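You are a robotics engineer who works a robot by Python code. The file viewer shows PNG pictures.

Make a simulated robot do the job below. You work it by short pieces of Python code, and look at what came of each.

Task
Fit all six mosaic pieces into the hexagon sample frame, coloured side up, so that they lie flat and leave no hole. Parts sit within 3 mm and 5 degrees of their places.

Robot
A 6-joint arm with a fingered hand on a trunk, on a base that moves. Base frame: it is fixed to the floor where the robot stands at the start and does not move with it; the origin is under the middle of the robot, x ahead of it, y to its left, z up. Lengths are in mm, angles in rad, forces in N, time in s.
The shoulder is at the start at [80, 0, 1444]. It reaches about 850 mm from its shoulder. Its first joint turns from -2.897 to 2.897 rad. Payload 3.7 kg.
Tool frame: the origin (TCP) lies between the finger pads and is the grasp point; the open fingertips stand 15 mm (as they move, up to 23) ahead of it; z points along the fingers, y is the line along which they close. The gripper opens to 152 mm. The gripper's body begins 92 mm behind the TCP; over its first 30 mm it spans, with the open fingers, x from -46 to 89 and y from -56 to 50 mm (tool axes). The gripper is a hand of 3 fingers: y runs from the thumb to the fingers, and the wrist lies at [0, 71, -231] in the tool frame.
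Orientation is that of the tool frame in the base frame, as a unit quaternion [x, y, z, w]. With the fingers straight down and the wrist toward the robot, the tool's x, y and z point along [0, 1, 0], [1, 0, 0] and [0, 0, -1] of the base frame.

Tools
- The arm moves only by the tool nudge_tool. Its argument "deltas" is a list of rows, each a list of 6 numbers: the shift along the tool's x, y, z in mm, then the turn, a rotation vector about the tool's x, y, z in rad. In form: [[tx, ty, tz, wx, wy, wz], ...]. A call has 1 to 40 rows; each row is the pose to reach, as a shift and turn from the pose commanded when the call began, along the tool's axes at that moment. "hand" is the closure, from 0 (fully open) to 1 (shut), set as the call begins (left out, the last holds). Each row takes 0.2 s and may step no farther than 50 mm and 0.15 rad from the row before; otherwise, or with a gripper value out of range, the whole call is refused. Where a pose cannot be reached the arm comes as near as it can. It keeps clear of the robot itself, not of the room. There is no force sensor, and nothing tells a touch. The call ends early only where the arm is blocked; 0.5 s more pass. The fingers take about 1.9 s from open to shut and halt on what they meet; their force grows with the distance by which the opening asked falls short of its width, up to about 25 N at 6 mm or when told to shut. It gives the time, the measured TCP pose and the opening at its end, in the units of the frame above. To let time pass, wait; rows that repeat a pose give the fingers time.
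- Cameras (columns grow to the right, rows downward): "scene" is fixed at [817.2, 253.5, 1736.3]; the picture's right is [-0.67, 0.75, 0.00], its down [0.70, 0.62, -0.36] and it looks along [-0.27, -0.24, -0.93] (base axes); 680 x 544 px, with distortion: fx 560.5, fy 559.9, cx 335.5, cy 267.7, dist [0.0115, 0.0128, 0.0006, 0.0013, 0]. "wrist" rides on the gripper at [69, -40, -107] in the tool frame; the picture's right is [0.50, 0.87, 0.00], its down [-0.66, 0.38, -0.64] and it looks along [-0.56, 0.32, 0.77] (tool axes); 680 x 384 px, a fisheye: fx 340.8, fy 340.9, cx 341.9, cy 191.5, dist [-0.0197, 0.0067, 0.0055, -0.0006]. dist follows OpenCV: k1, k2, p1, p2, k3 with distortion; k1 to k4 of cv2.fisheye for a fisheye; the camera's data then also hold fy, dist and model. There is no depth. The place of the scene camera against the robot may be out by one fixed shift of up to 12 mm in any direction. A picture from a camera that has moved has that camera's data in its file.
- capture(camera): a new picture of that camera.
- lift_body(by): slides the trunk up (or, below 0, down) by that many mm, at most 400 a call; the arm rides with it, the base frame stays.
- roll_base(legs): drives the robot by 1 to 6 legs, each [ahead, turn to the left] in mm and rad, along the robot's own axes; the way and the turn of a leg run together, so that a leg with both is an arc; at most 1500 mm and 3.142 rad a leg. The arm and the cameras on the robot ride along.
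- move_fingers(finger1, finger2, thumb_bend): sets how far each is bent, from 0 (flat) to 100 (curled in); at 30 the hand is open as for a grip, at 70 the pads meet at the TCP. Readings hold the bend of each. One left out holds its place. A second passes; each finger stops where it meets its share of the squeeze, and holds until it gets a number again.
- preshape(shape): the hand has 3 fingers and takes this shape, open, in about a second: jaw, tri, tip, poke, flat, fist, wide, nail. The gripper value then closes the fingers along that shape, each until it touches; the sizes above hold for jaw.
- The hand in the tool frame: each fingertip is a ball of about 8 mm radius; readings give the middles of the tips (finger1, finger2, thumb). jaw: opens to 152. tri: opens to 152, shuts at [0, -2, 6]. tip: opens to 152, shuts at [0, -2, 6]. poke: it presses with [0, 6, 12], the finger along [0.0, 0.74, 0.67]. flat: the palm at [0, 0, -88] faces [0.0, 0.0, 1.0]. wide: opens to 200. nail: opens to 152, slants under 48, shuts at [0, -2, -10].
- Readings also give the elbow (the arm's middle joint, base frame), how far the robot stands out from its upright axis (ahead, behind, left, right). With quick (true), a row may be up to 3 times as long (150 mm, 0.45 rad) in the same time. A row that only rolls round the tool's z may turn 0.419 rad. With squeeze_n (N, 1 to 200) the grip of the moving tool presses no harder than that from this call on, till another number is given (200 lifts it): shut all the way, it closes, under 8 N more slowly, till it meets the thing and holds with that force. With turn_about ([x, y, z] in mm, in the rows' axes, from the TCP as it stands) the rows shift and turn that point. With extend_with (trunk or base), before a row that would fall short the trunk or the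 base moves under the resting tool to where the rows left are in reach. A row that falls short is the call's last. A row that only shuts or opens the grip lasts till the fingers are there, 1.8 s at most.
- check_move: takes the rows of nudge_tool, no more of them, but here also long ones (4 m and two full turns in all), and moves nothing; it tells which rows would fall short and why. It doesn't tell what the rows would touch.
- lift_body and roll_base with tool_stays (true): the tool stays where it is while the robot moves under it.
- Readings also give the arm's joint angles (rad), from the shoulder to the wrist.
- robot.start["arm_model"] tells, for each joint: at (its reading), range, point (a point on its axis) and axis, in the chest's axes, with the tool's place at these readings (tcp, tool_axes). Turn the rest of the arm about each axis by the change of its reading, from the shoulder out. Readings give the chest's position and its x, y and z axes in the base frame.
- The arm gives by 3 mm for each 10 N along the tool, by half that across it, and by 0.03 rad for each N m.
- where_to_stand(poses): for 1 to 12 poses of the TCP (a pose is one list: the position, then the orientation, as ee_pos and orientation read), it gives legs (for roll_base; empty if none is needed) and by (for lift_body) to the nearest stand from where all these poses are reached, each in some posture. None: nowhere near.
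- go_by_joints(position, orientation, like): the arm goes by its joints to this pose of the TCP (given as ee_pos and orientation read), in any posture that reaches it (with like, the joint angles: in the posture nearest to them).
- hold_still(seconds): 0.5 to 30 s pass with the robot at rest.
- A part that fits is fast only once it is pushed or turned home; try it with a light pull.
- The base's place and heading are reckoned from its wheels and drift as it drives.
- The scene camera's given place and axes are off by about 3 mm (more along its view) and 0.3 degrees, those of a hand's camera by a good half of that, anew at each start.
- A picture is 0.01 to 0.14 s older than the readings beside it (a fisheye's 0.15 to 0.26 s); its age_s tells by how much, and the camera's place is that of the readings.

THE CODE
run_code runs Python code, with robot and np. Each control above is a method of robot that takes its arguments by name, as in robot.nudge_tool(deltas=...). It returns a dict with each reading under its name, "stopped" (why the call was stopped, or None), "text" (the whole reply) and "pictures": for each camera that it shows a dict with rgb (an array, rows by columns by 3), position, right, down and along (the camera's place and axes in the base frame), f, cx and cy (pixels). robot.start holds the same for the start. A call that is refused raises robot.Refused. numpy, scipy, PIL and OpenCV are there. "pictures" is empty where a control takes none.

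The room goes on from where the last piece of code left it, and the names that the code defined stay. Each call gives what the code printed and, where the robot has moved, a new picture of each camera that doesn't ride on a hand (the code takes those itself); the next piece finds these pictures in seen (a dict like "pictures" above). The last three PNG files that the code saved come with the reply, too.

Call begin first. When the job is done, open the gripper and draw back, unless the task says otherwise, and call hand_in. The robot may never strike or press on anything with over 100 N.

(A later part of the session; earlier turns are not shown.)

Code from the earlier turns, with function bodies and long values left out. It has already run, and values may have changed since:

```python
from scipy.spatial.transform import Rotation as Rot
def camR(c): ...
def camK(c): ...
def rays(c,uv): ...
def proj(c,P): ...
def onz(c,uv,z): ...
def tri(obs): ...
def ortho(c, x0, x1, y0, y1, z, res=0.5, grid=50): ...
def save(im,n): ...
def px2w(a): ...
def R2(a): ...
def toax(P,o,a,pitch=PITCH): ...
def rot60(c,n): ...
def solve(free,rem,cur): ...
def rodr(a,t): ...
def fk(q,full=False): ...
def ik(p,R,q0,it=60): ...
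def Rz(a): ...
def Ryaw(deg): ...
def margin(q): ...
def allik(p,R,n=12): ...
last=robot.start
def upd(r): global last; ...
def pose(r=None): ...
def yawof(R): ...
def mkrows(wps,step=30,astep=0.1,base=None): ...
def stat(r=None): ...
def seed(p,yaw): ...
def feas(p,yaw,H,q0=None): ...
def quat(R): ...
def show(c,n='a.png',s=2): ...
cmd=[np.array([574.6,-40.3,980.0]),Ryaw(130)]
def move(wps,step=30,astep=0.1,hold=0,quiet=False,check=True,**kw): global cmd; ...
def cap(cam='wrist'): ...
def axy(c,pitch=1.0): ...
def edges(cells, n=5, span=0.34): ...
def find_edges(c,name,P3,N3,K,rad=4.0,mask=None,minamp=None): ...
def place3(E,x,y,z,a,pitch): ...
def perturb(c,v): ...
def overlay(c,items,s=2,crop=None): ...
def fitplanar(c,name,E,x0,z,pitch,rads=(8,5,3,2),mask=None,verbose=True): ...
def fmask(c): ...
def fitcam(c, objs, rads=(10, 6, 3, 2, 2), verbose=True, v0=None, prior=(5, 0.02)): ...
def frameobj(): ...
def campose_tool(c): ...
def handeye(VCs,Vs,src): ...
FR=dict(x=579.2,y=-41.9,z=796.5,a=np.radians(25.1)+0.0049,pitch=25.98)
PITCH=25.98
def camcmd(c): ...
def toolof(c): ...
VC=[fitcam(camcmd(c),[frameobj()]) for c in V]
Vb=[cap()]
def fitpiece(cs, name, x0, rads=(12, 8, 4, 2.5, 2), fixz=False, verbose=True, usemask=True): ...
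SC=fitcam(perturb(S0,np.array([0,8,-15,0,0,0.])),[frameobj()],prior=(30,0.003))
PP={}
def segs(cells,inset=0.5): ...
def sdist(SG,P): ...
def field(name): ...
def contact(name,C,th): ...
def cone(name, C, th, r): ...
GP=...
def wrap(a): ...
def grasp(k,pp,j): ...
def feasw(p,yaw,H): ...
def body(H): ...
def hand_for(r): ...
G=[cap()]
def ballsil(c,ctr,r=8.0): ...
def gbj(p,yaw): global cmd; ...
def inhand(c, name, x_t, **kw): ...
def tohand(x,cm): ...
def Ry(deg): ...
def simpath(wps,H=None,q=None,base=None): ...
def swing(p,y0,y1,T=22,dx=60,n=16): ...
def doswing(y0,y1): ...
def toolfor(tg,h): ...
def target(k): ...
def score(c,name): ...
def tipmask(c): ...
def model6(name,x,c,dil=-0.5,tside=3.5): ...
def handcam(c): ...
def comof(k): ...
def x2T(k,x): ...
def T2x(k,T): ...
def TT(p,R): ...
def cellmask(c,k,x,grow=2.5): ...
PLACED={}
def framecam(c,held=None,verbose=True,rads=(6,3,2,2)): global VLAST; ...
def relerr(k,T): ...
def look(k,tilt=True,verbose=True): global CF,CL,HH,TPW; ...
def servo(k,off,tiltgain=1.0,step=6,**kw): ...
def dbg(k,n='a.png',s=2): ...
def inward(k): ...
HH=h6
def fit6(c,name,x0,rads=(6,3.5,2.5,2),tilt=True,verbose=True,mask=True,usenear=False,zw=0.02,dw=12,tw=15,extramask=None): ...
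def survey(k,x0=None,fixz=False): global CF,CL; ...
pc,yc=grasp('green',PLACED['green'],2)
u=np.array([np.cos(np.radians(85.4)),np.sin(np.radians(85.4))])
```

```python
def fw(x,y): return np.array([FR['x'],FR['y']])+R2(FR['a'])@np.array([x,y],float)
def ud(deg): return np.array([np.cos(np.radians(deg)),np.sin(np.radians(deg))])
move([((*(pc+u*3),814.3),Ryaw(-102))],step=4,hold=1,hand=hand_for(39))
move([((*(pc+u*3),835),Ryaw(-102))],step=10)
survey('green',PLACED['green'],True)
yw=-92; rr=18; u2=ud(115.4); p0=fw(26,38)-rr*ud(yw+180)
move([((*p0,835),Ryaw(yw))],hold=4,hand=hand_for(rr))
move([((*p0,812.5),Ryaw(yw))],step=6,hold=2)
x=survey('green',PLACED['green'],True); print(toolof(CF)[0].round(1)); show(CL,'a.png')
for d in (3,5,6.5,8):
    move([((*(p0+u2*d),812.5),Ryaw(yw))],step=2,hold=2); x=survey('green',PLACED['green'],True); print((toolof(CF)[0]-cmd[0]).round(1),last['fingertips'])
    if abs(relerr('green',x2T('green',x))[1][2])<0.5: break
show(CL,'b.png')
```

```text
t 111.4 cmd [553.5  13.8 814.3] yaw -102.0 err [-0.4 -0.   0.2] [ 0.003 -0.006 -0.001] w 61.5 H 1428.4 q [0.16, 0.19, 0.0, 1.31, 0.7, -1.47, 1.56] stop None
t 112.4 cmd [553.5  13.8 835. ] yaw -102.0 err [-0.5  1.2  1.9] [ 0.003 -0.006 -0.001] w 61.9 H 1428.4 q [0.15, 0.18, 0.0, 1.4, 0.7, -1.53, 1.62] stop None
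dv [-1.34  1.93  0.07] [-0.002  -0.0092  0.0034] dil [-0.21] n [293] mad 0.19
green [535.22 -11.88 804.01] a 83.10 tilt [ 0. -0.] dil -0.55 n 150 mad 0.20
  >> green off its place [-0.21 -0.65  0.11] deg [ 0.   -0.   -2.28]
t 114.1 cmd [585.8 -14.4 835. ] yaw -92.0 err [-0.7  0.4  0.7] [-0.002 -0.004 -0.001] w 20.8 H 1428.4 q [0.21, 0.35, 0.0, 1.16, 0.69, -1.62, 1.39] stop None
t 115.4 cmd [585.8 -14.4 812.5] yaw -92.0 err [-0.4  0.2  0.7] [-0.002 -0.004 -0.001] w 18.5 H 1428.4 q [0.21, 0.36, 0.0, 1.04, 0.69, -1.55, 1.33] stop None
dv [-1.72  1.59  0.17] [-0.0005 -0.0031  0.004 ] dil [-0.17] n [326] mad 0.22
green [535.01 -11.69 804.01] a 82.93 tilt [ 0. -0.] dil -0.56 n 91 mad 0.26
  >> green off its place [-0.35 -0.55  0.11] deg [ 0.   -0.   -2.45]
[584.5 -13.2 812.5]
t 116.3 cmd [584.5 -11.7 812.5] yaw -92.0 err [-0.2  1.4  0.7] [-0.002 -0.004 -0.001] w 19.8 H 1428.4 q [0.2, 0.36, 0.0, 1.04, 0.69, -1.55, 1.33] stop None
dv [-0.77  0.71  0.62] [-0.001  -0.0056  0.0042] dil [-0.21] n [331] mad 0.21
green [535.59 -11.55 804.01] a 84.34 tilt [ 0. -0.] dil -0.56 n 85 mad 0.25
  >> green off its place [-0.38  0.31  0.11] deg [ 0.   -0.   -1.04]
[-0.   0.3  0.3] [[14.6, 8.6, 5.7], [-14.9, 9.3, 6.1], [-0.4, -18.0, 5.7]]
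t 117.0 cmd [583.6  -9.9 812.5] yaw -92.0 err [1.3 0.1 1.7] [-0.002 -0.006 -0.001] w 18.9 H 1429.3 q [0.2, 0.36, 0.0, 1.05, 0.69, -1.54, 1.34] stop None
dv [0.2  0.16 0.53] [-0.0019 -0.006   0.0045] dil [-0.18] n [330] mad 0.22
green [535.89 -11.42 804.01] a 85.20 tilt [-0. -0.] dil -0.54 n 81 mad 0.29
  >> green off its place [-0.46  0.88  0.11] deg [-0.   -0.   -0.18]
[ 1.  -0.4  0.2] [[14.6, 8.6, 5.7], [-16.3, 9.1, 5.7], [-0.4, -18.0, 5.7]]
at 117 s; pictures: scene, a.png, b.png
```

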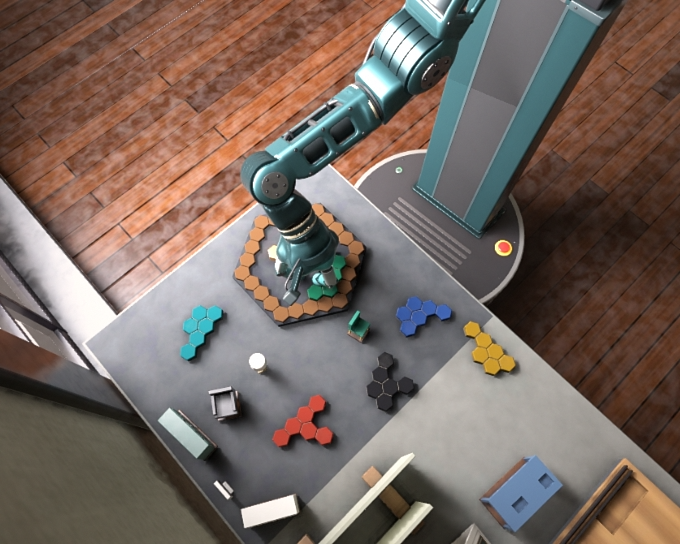

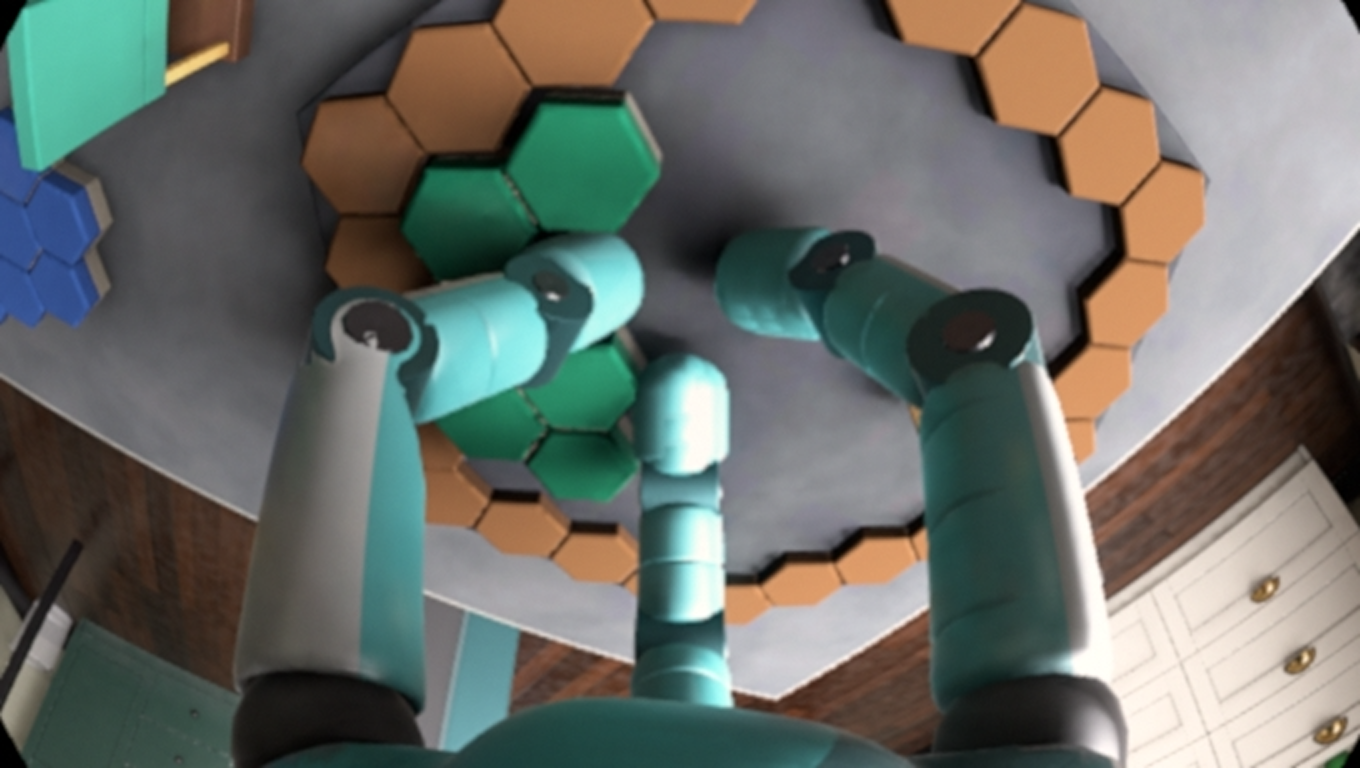

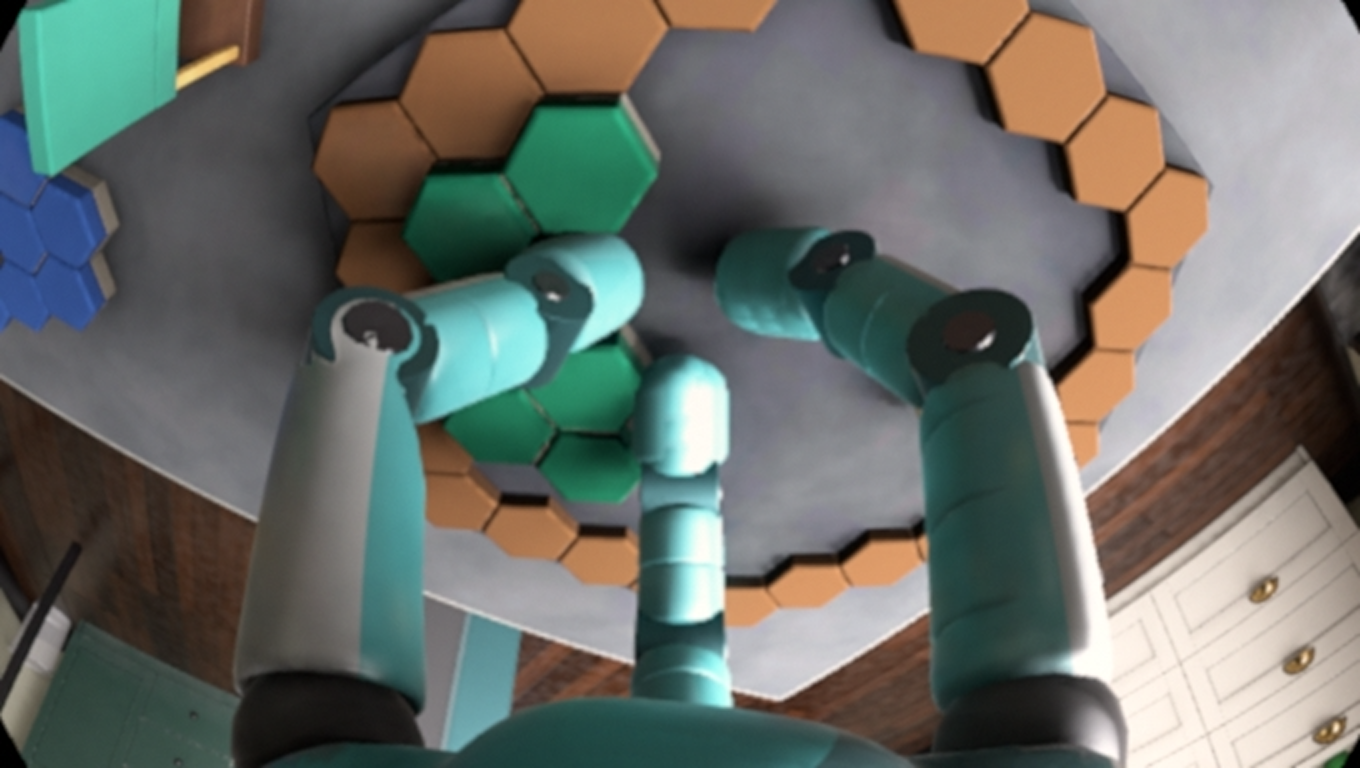

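```python
move([((*(p0-u2*1),812.5),Ryaw(yw)),((*(p0-u2*1),850),Ryaw(yw))],step=6,hold=2)
survey('green',PLACED['green'])
d=dict(G[7]); d['cmd']=(np.zeros(3),np.eye(3)); cc=camcmd(d)
for uv in ((272/2,308/2),(438/2,240/2),(205/2,310/2),(192/2,365/2),(400/2,235/2)):
    v=rays(cc,uv)[0]
    print([(cc['position']+v*(xx-cc['position'][0])/v[0]).round() for xx in (10,0)])
def crop(c,P,half=45,s=6):
    u,v=proj(c,P)[0].round().astype(int); u0=int(np.clip(u-half,0,680-2*half)); v0=int(np.clip(v-half,0,c['rgb'].shape[0]-2*half))
    return (u0,v0,u0+2*half,v0+2*half)
def boxpts(x0,x1,y0,y1,z0,z1):
    t=np.linspace(0,1,12); o=[]
    for a in (x0,x1):
        for b in (y0,y1): o+=[(a,b,z0+(z1-z0)*s) for s in t]
    for z in (z0,z1):
        for a in (x0,x1): o+=[(a,y0+(y1-y0)*s,z) for s in t]
        for b in (y0,y1): o+=[(x0+(x1-x0)*s,b,z) for s in t]
    return np.array(o)
bx=boxpts(592,624,108,140,780,810); bx2=boxpts(592,624,104,112,810,845)
vs=[SC,VC[0],VC[5],camcmd(Vb[0]),VC[3],CF]
ims=[overlay(c,[(proj(c,bx),(255,0,0)),(proj(c,bx2),(255,255,0))],5,crop(c,[606,120,810])) for c in vs]
save(np.vstack([np.hstack(ims[:3]),np.hstack(ims[3:])]),'a.png')
```

```text
t 119.1 cmd [586.2 -15.3 850. ] yaw -92.0 err [-0.5  1.2 -0.4] [-0.002 -0.004 -0.001] w 18.8 H 1429.7 q [0.21, 0.34, 0.0, 1.23, 0.69, -1.67, 1.43] stop None
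dv [-1.49  1.84 -0.12] [-0.0019 -0.0045  0.0039] dil [-0.16] n [291] mad 0.19
green [535.92 -11.73 803.9 ] a 85.26 tilt [-0.06  0.08] dil -0.53 n 82 mad 0.09
  >> green off its place [-0.46  0.59 -0.  ] deg [-0.06  0.08 -0.12]
[array([ 10., -64., -44.]), array([  0., -68., -34.])]
[array([ 10., -49., -14.]), array([  0., -51.,   1.])]
[array([ 10., -72., -49.]), array([  0., -77., -40.])]
[array([ 10., -69., -58.]), array([  0., -73., -50.])]
[array([ 10., -55., -17.]), array([  0., -58.,  -3.])]
at 119 s; pictures: scene, a.png
```

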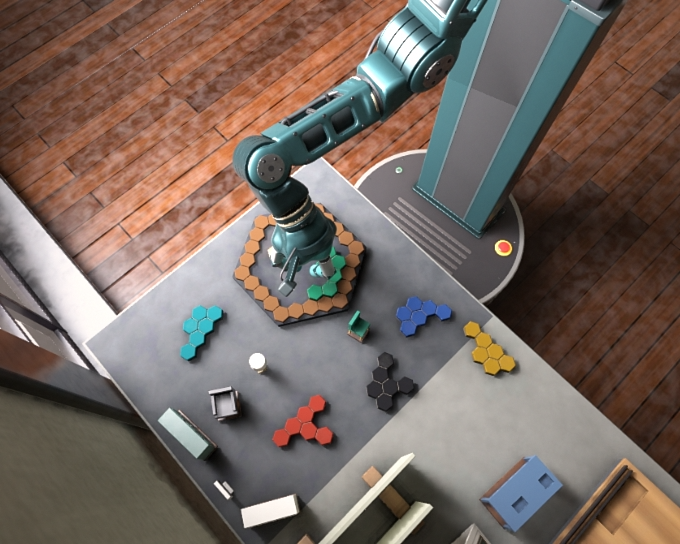

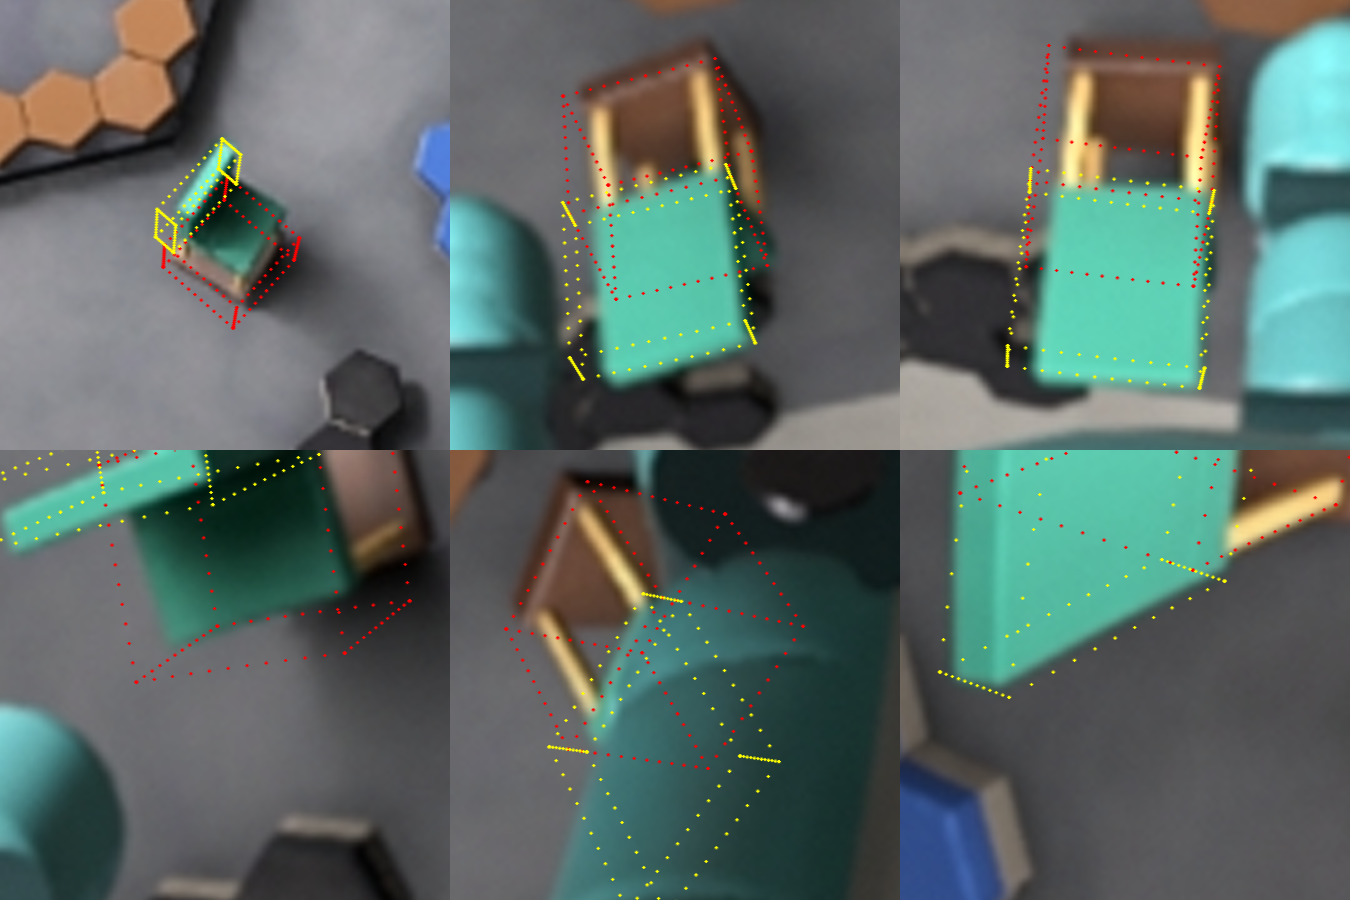

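```python
move([((595,-50,935),Ryaw(-110))],step=30)
doswing(-110,140)
GP['black']=(np.array([PITCH/2,-22.5]),-4.5,46.7)
def hover(k,j,z=822,ropen=None,top=900):
    global XP
    pg,yg=grasp(k,PP[k],j); ropen=ropen or GP[k][2]+7
    move([((*pg,max(top,z)),Ryaw(yg))],hand=hand_for(ropen),quiet=True)
    move([((*pg,z),Ryaw(yg))],step=20,hold=2)
    return see(k,np.r_[PP[k][:2],790,PP[k][3]],(10,6,3.5,2.5,2))
def see(k,x0=None,rads=(5,3,2,2),tilt=False):
    global XP,CL
    CL=camcmd(cap()); XP=fit6(CL,k,XP if x0 is None else x0,rads=rads,tilt=tilt); print('   TCP over fit plane %.2f'%(cmd[0][2]-XP[2])); return XP
def dbgp(k,n='a.png'): save(overlay(CL,[(CL['dbg_'+k][0],(255,255,255)),(CL['dbg_'+k][1],(255,0,0))],2),n)
move([((600,80,950),Ryaw(165))])
body(1395)
hover('black',0); dbgp('black')
```

```text
t 120.5 cmd [595. -50. 935.] yaw -110.0 err [-1.6  1.  -0.4] [ 0.003  0.004 -0.003] w 18.8 H 1429.7 q [0.29, 0.33, 0.0, 1.56, 0.72, -1.78, 1.83] stop None
margin 0.12
t 129.2 cmd [595. -50. 935.] yaw 140.0 err [-2.5  1.6 -0.7] [ 0.001 -0.002 -0.005] w 18.8 H 1429.7 q [0.01, 0.19, 0.0, 1.76, -0.43, -1.4, -2.49] stop None
t 130.8 cmd [600.  80. 950.] yaw 165.0 err [ 0.9  0.6 -1. ] [-0.004 -0.005 -0.002] w 18.8 H 1429.7 q [-0.28, 0.22, 0.0, 1.78, -0.35, -1.39, -2.65] stop None
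H [103.7, -0.8, 1393.4] err [ 0.8 -0.2 -0.1] None
t 136.0 cmd [642.5 223.  822. ] yaw -165.0 err [0.1 0.4 1. ] [ 0.006 -0.005 -0.005] w 92.4 H 1393.4 q [-0.48, 0.45, 0.0, 1.06, -0.19, -0.83, -2.84] stop None
black [622.73 239.18 790.86] a 19.43 tilt [0. 0.] dil -0.51 n 119 mad 0.20
   TCP over fit plane 31.14
at 136 s; pictures: scene, a.png
```

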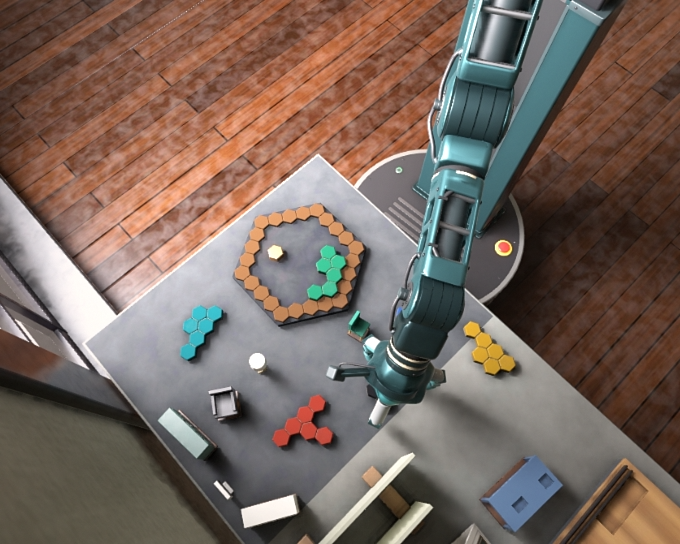

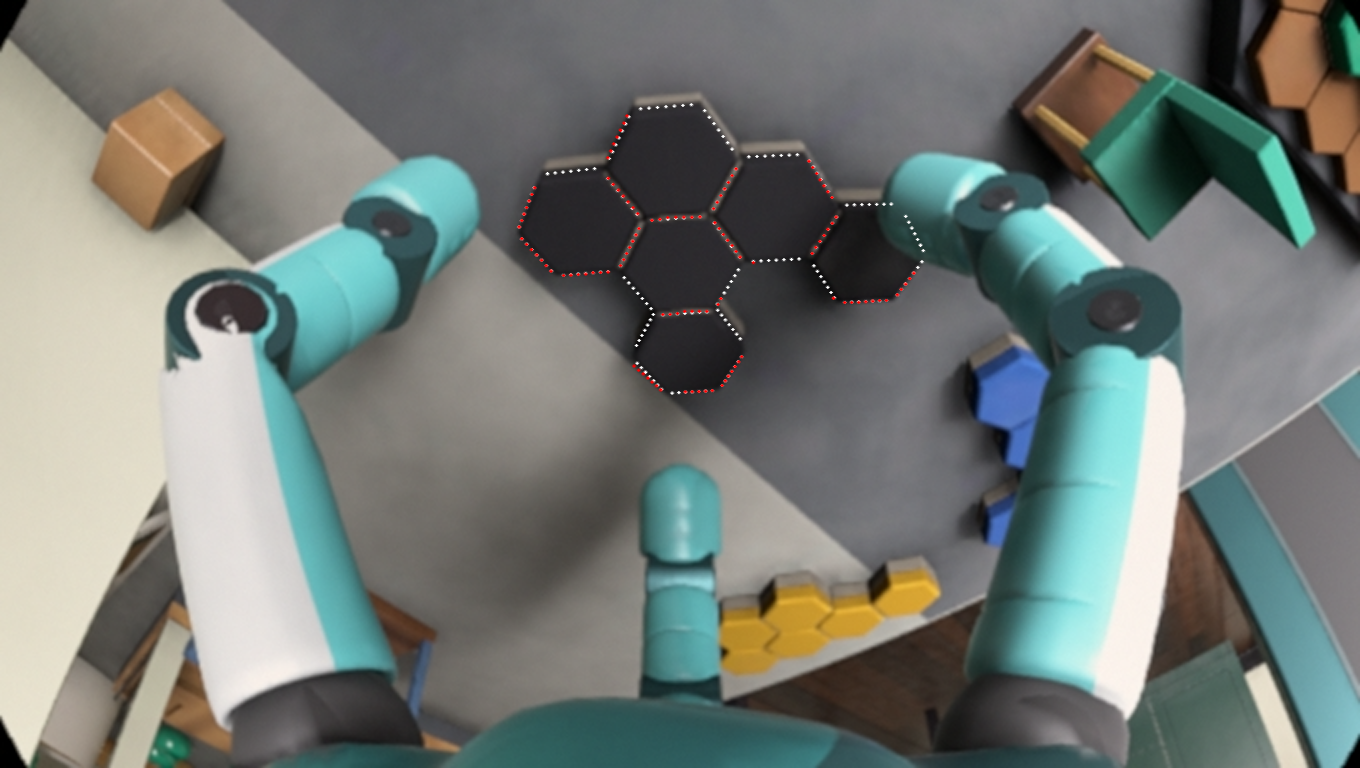

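```python
def descend(k,j,gap=6.5):
    pg,yg=grasp(k,XP,j)
    move([((*pg,XP[2]+16),Ryaw(yg)),((*pg,XP[2]+9),Ryaw(yg))],step=6,hold=2); see(k)
    pg,yg=grasp(k,XP,j)
    move([((*pg,XP[2]+gap),Ryaw(yg))],step=6,hold=2); see(k)
def grip(k,sq=8):
    global HH
    r=move([(cmd[0],cmd[1])],hold=4,hand=1,squeeze_n=sq); print(r['fingertips'])
    c=cap(); HH=fit6(handcam(c),k,tohand(XP,cmd),rads=(8,5,3,2,2))
    r=move([(cmd[0]+[0,0,12],cmd[1])],step=4,hold=2); print(r['fingertips'])
    c=cap(); HH=fit6(handcam(c),k,HH); return c
descend('black',0)
c=grip('black'); show(c)
```

```text
t 137.4 cmd [642.5 222.3 799.9] yaw -165.1 err [1.6 1.1 2.6] [ 0.006 -0.005 -0.004] w 92.4 H 1393.4 q [-0.48, 0.48, 0.0, 0.94, -0.21, -0.74, -2.81] stop None
black [622.44 238.76 789.69] a 19.29 tilt [0. 0.] dil -0.52 n 123 mad 0.18
   TCP over fit plane 10.17
t 138.1 cmd [642.1 221.8 796.2] yaw -165.2 err [0.7 1.1 1.1] [ 0.006 -0.005 -0.002] w 92.4 H 1393.4 q [-0.48, 0.48, 0.0, 0.92, -0.21, -0.72, -2.81] stop None
black [623.03 239.04 790.54] a 19.14 tilt [0. 0.] dil -0.51 n 122 mad 0.17
   TCP over fit plane 5.65
t 139.9 cmd [642.1 221.8 796.2] yaw -165.2 err [0.6 1.2 0.9] [ 0.006 -0.005 -0.002] w 72.5 H 1393.4 q [-0.48, 0.48, 0.0, 0.92, -0.21, -0.72, -2.81] stop None
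[[39.0, 22.1, 6.4], [-38.3, 23.3, 6.2], [-0.7, -44.5, 6.5]]
black [ 15.13 -21.33  -5.35] a 183.94 tilt [-0.23 -0.39] dil -0.51 n 97 mad 0.15
t 141.4 cmd [642.1 221.8 808.2] yaw -165.2 err [-0.1  1.2 -0.1] [ 0.006 -0.005 -0.002] w 72.4 H 1393.4 q [-0.48, 0.46, 0.0, 0.99, -0.2, -0.78, -2.82] stop None
[[39.0, 22.1, 6.4], [-38.3, 23.3, 6.2], [-0.7, -44.5, 6.5]]
black [ 15.13 -21.43  -5.53] a 183.87 tilt [-0.26 -0.45] dil -0.51 n 96 mad 0.14
at 141 s; pictures: scene, a.png
```

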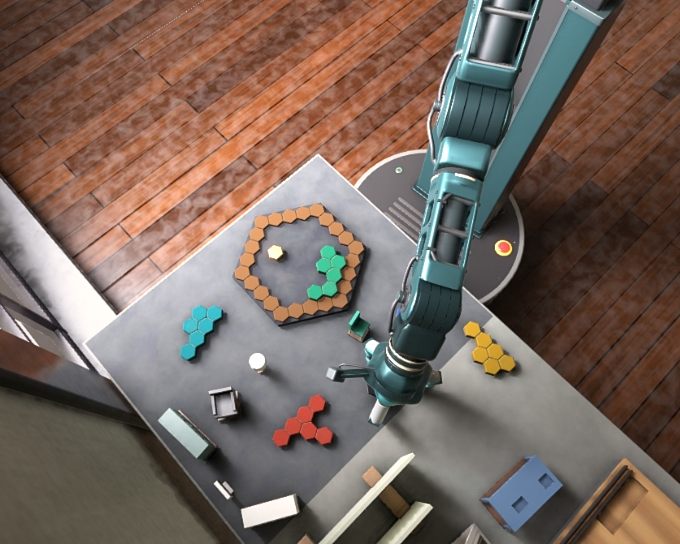

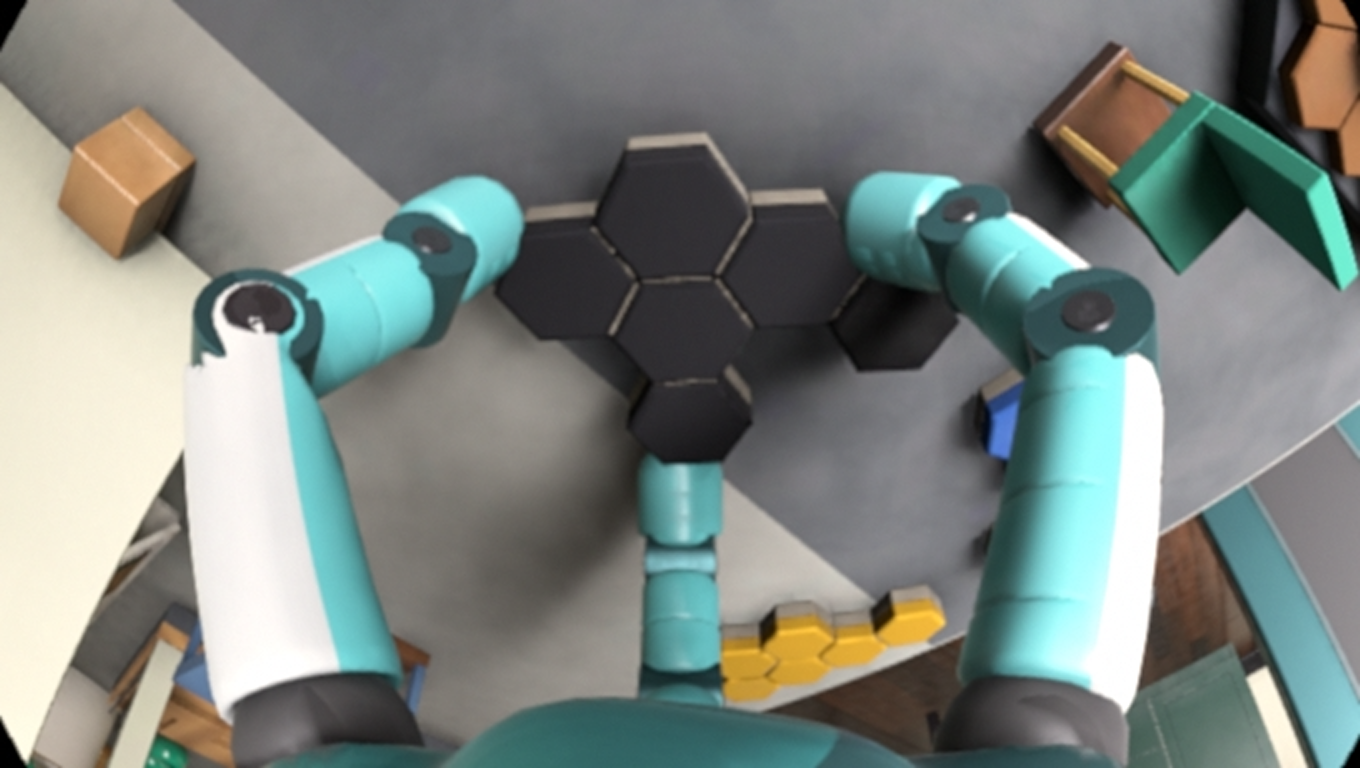

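```python
move([(cmd[0]*[1,1,0]+[0,0,850],cmd[1])],step=20,quiet=True)
by=1438-last['chest position'][2]; upd(robot.lift_body(by=by)); cmd[0]=cmd[0]+[0,0,by]
pt,yt=toolfor(target('black'),HH); print(pt,yt)
w=[((*pt[:2],895),Ryaw(115)),((*pt[:2],850),Ryaw(yt)),((*pt[:2],pt[2]+22),Ryaw(yt))]
print(simpath(w)[0].min())
move(w,astep=0.12,hold=3)
look('black'); dbg('black')
```

```text
[534.38861911 -38.94192897 809.42852227] 81.50766687203884
0.26
t 148.3 cmd [534.4 -38.9 831.4] yaw 81.5 err [-0.4  0.8  0.5] [ 0.002 -0.002 -0.002] w 72.7 H 1439.1 q [-0.09, 0.2, 0.0, 1.32, -0.68, -1.68, -1.35] stop None
black [ 15.36 -21.59  -6.22] a 184.09 tilt [-0.11 -0.83] dil -0.52 n 110 mad 0.12
dv [ 0.35 -0.88 -0.97] [-0.0004 -0.0015  0.0052] dil [-0.14] n [323] mad 0.20
  >> piece off its place [ 0.56 -0.47 20.44] deg [ 0.78 -0.32  0.51] w 72.7
at 148 s; pictures: scene, a.png
```

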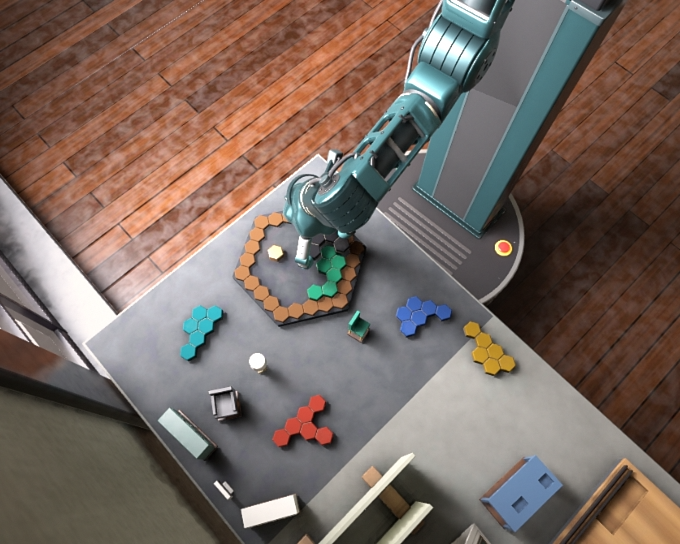

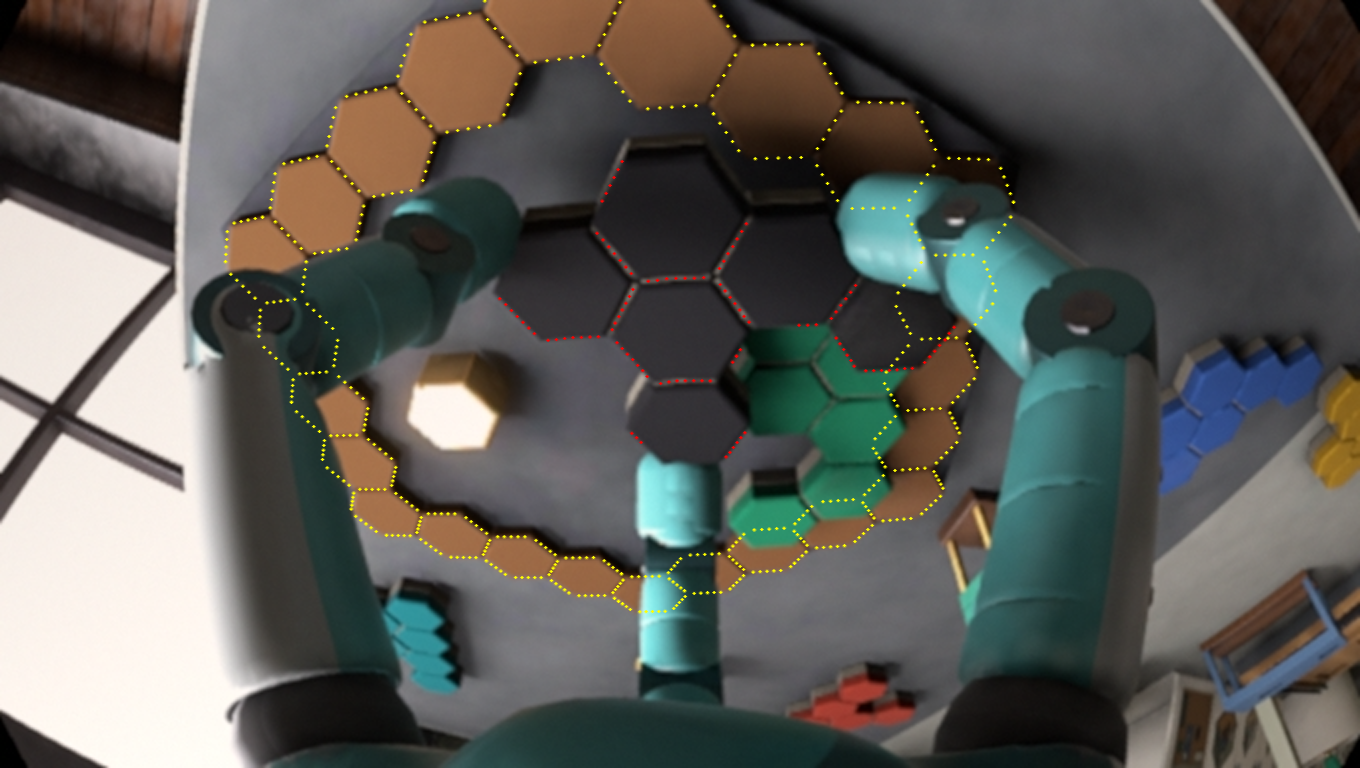

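```python
k='black'; o2=inward(k)*0.3
servo(k,np.r_[o2,14],tiltgain=0.6); e,w=look(k)
servo(k,np.r_[o2,13],tiltgain=0.3); e,w=look(k)
if np.linalg.norm(e[:2]-o2)<0.7 and abs(w[2])<0.6:
    servo(k,np.r_[o2,8],tiltgain=0.0,step=3); e,w=look(k)
    if e[2]<9.3:
        servo(k,np.r_[o2,4.2],tiltgain=0.0,step=3); e,w=look(k)
dbg(k)
```

```text
t 149.6 cmd [534.1 -38.5 825. ] yaw 81.0 err [-0.9 -0.3  0.4] [ 0.005  0.005 -0.001] w 73.0 H 1439.1 q [-0.09, 0.21, 0.0, 1.27, -0.68, -1.66, -1.33] stop None
black [ 15.35 -21.61  -6.26] a 184.05 tilt [-0.18 -0.81] dil -0.53 n 104 mad 0.13
dv [ 0.82 -1.7  -0.56] [0.0017 0.0026 0.0059] dil [-0.13] n [318] mad 0.19
  >> piece off its place [ 0.3  -0.57 14.16] deg [0.41 0.03 0.  ] w 73.0
t 150.7 cmd [534.1 -38.  823.9] yaw 81.0 err [0.1 0.3 1. ] [ 0.007  0.005 -0.001] w 73.0 H 1439.1 q [-0.09, 0.22, 0.0, 1.26, -0.68, -1.66, -1.32] stop None
black [ 15.35 -21.65  -6.3 ] a 184.10 tilt [-0.15 -0.92] dil -0.52 n 106 mad 0.14
dv [ 1.21 -1.   -1.06] [0.0039 0.0022 0.006 ] dil [-0.13] n [307] mad 0.17
  >> piece off its place [ 0.77  0.88 12.55] deg [0.52 0.02 0.06] w 73.0
at 151 s; pictures: scene, a.png
```

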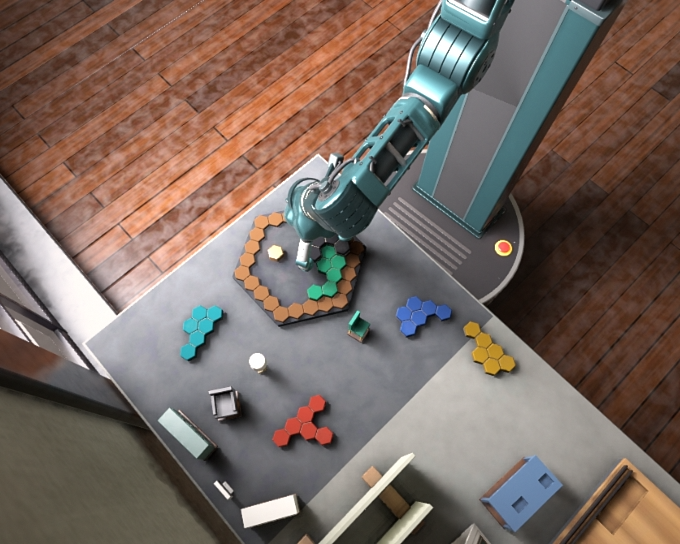

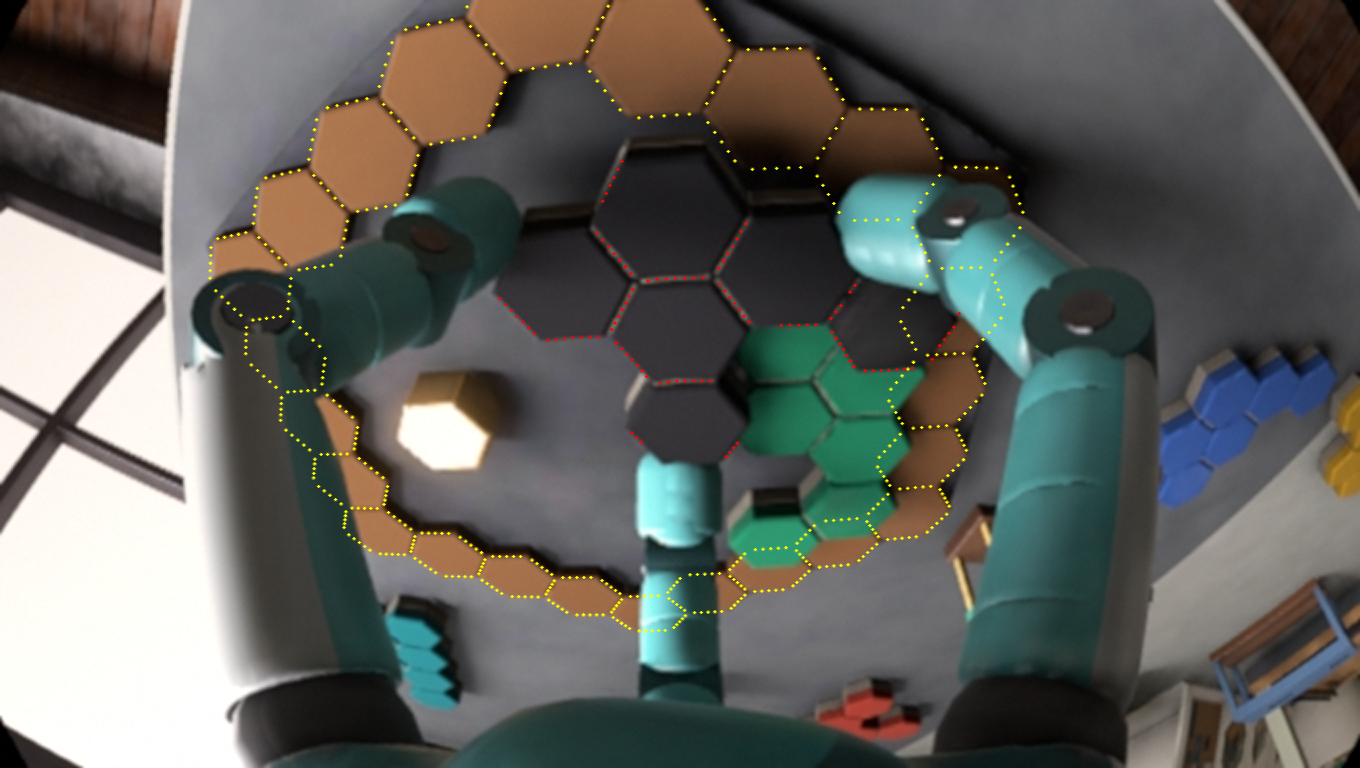

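```python
def servo(k,off,tiltgain=0.0,g=1.0,step=6,**kw):
    e,w=relerr(k,TPW); dp=np.r_[(off[:2]-e[:2])*g,off[2]-e[2]]
    dR=Rot.from_rotvec(-np.radians(w)*[tiltgain,tiltgain,g]).as_matrix(); c0=TPW[:3,3]
    return move([(c0+dR@(cmd[0]-c0)+dp,dR@cmd[1])],step=step,astep=0.05,hold=2,**kw)
servo(k,np.r_[o2,8],g=0.5,step=3); e,w=look(k)
if e[2]<9.3:
    servo(k,np.r_[o2,5.2],g=0.5,step=3); e,w=look(k)
dbg(k)
```

```text
t 152.0 cmd [533.9 -38.5 819.3] yaw 81.0 err [ 0.6  0.7 -0.2] [ 0.007  0.005 -0.001] w 72.8 H 1439.1 q [-0.09, 0.22, 0.0, 1.24, -0.68, -1.65, -1.31] stop None
black [ 15.26 -21.6   -6.31] a 184.08 tilt [-0.25 -0.94] dil -0.52 n 112 mad 0.17
dv [ 0.79 -1.17 -0.76] [0.004  0.0019 0.0064] dil [-0.12] n [302] mad 0.18
  >> piece off its place [0.06 0.22 8.31] deg [ 0.53 -0.1   0.03] w 72.8
t 153.3 cmd [534.  -38.6 816.2] yaw 80.9 err [0.4 1.7 0.4] [ 0.007  0.005 -0.   ] w 72.8 H 1439.1 q [-0.09, 0.22, 0.0, 1.23, -0.68, -1.64, -1.31] stop None
black [ 15.19 -21.57  -6.24] a 184.04 tilt [-0.11 -0.81] dil -0.52 n 115 mad 0.19
dv [ 0.61 -1.01 -0.38] [0.0035 0.0027 0.0066] dil [-0.1] n [296] mad 0.19
  >> piece off its place [-0.14  0.14  5.59] deg [ 0.39  0.11 -0.02] w 72.8
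at 153 s; pictures: scene, a.png
```

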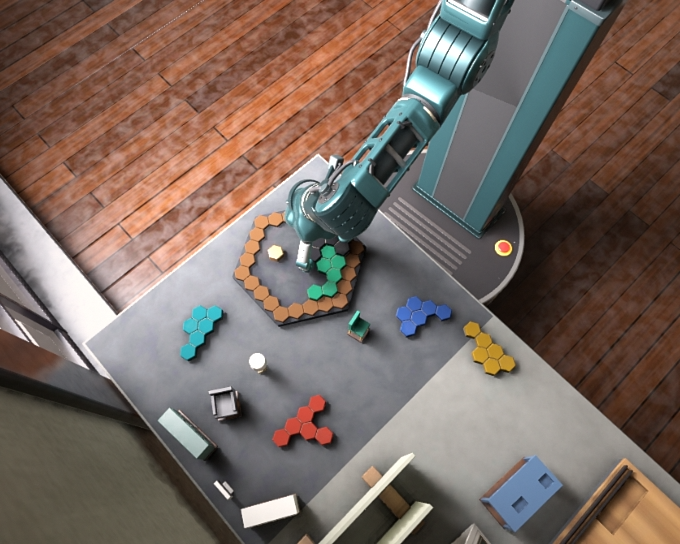

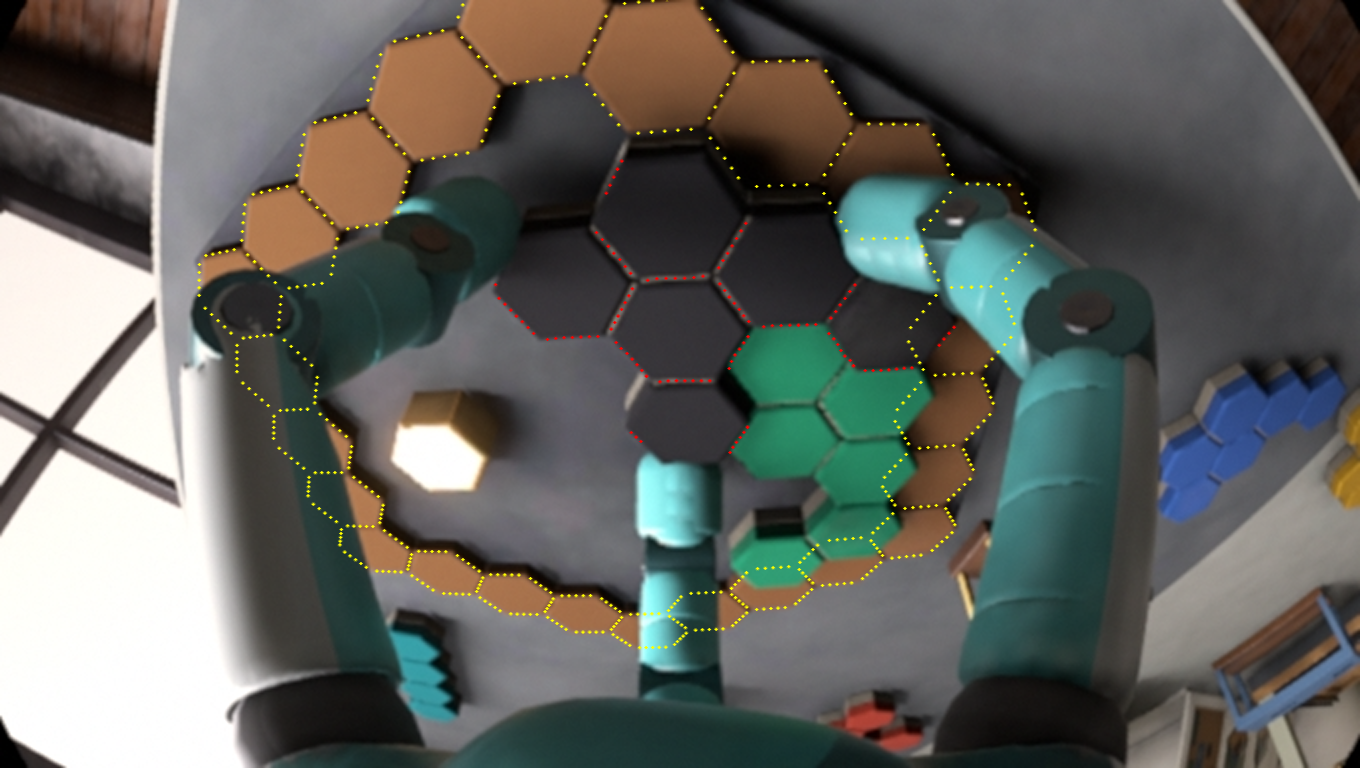

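```python
def release(k,dr=4.5,up=25):
    r0=(last['gripper_width']+16.5)/2
    move([(cmd[0],cmd[1])],hold=4,hand=hand_for(r0+dr))
    survey(k); c=CL
    move([(cmd[0]+[0,0,up],cmd[1])],step=6,hold=2)
    survey(k,PLACED[k]); return c
servo(k,np.r_[o2,3.7],g=0.3,step=3); e,w=look(k)
if np.linalg.norm(e[:2]-o2)<0.7:
    c=release(k); show(c,'a.png'); show(CL,'b.png')
```

```text
t 154.4 cmd [534.1 -38.6 814.3] yaw 81.0 err [-0.5  0.2  1.6] [ 0.003  0.003 -0.006] w 72.6 H 1438.6 q [-0.09, 0.22, 0.0, 1.22, -0.68, -1.64, -1.3] stop None
black [ 15.23 -21.42  -6.11] a 184.14 tilt [-0.07 -0.97] dil -0.53 n 111 mad 0.20
dv [ 0.32 -0.74  0.64] [ 0.001   0.0013 -0.0004] dil [-0.11] n [297] mad 0.18
  >> piece off its place [-0.03 -0.4   4.85] deg [ 0.42  0.04 -0.31] w 72.6
t 156.2 cmd [534.1 -38.6 814.3] yaw 81.0 err [ 0.1 -0.1  1.6] [ 0.003  0.001 -0.006] w 82.1 H 1438.6 q [-0.09, 0.22, 0.0, 1.22, -0.68, -1.64, -1.29] stop None
dv [ 1.09 -0.75  0.46] [ 0.0012 -0.0003 -0.0016] dil [-0.12] n [310] mad 0.19
black [558.23 -27.65 804.67] a 266.51 tilt [ 1.29 -0.27] dil -0.52 n 114 mad 0.25
  >> black off its place [ 0.54 -1.12  0.77] deg [ 1.29 -0.28  1.13]
t 157.7 cmd [534.1 -38.6 839.3] yaw 81.0 err [-0.2  1.1  0.3] [ 0.    -0.002 -0.004] w 82.0 H 1438.6 q [-0.09, 0.2, 0.0, 1.34, -0.69, -1.72, -1.35] stop None
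dv [ 0.02 -0.01 -1.11] [-0.0024 -0.0026 -0.0021] dil [-0.18] n [356] mad 0.20
black [558.18 -27.87 805.7 ] a 266.20 tilt [2.3  0.76] dil -0.52 n 120 mad 0.34
  >> black off its place [ 0.45 -1.17  1.8 ] deg [2.3  0.75 0.82]
at 158 s; pictures: scene, a.png, b.png
```

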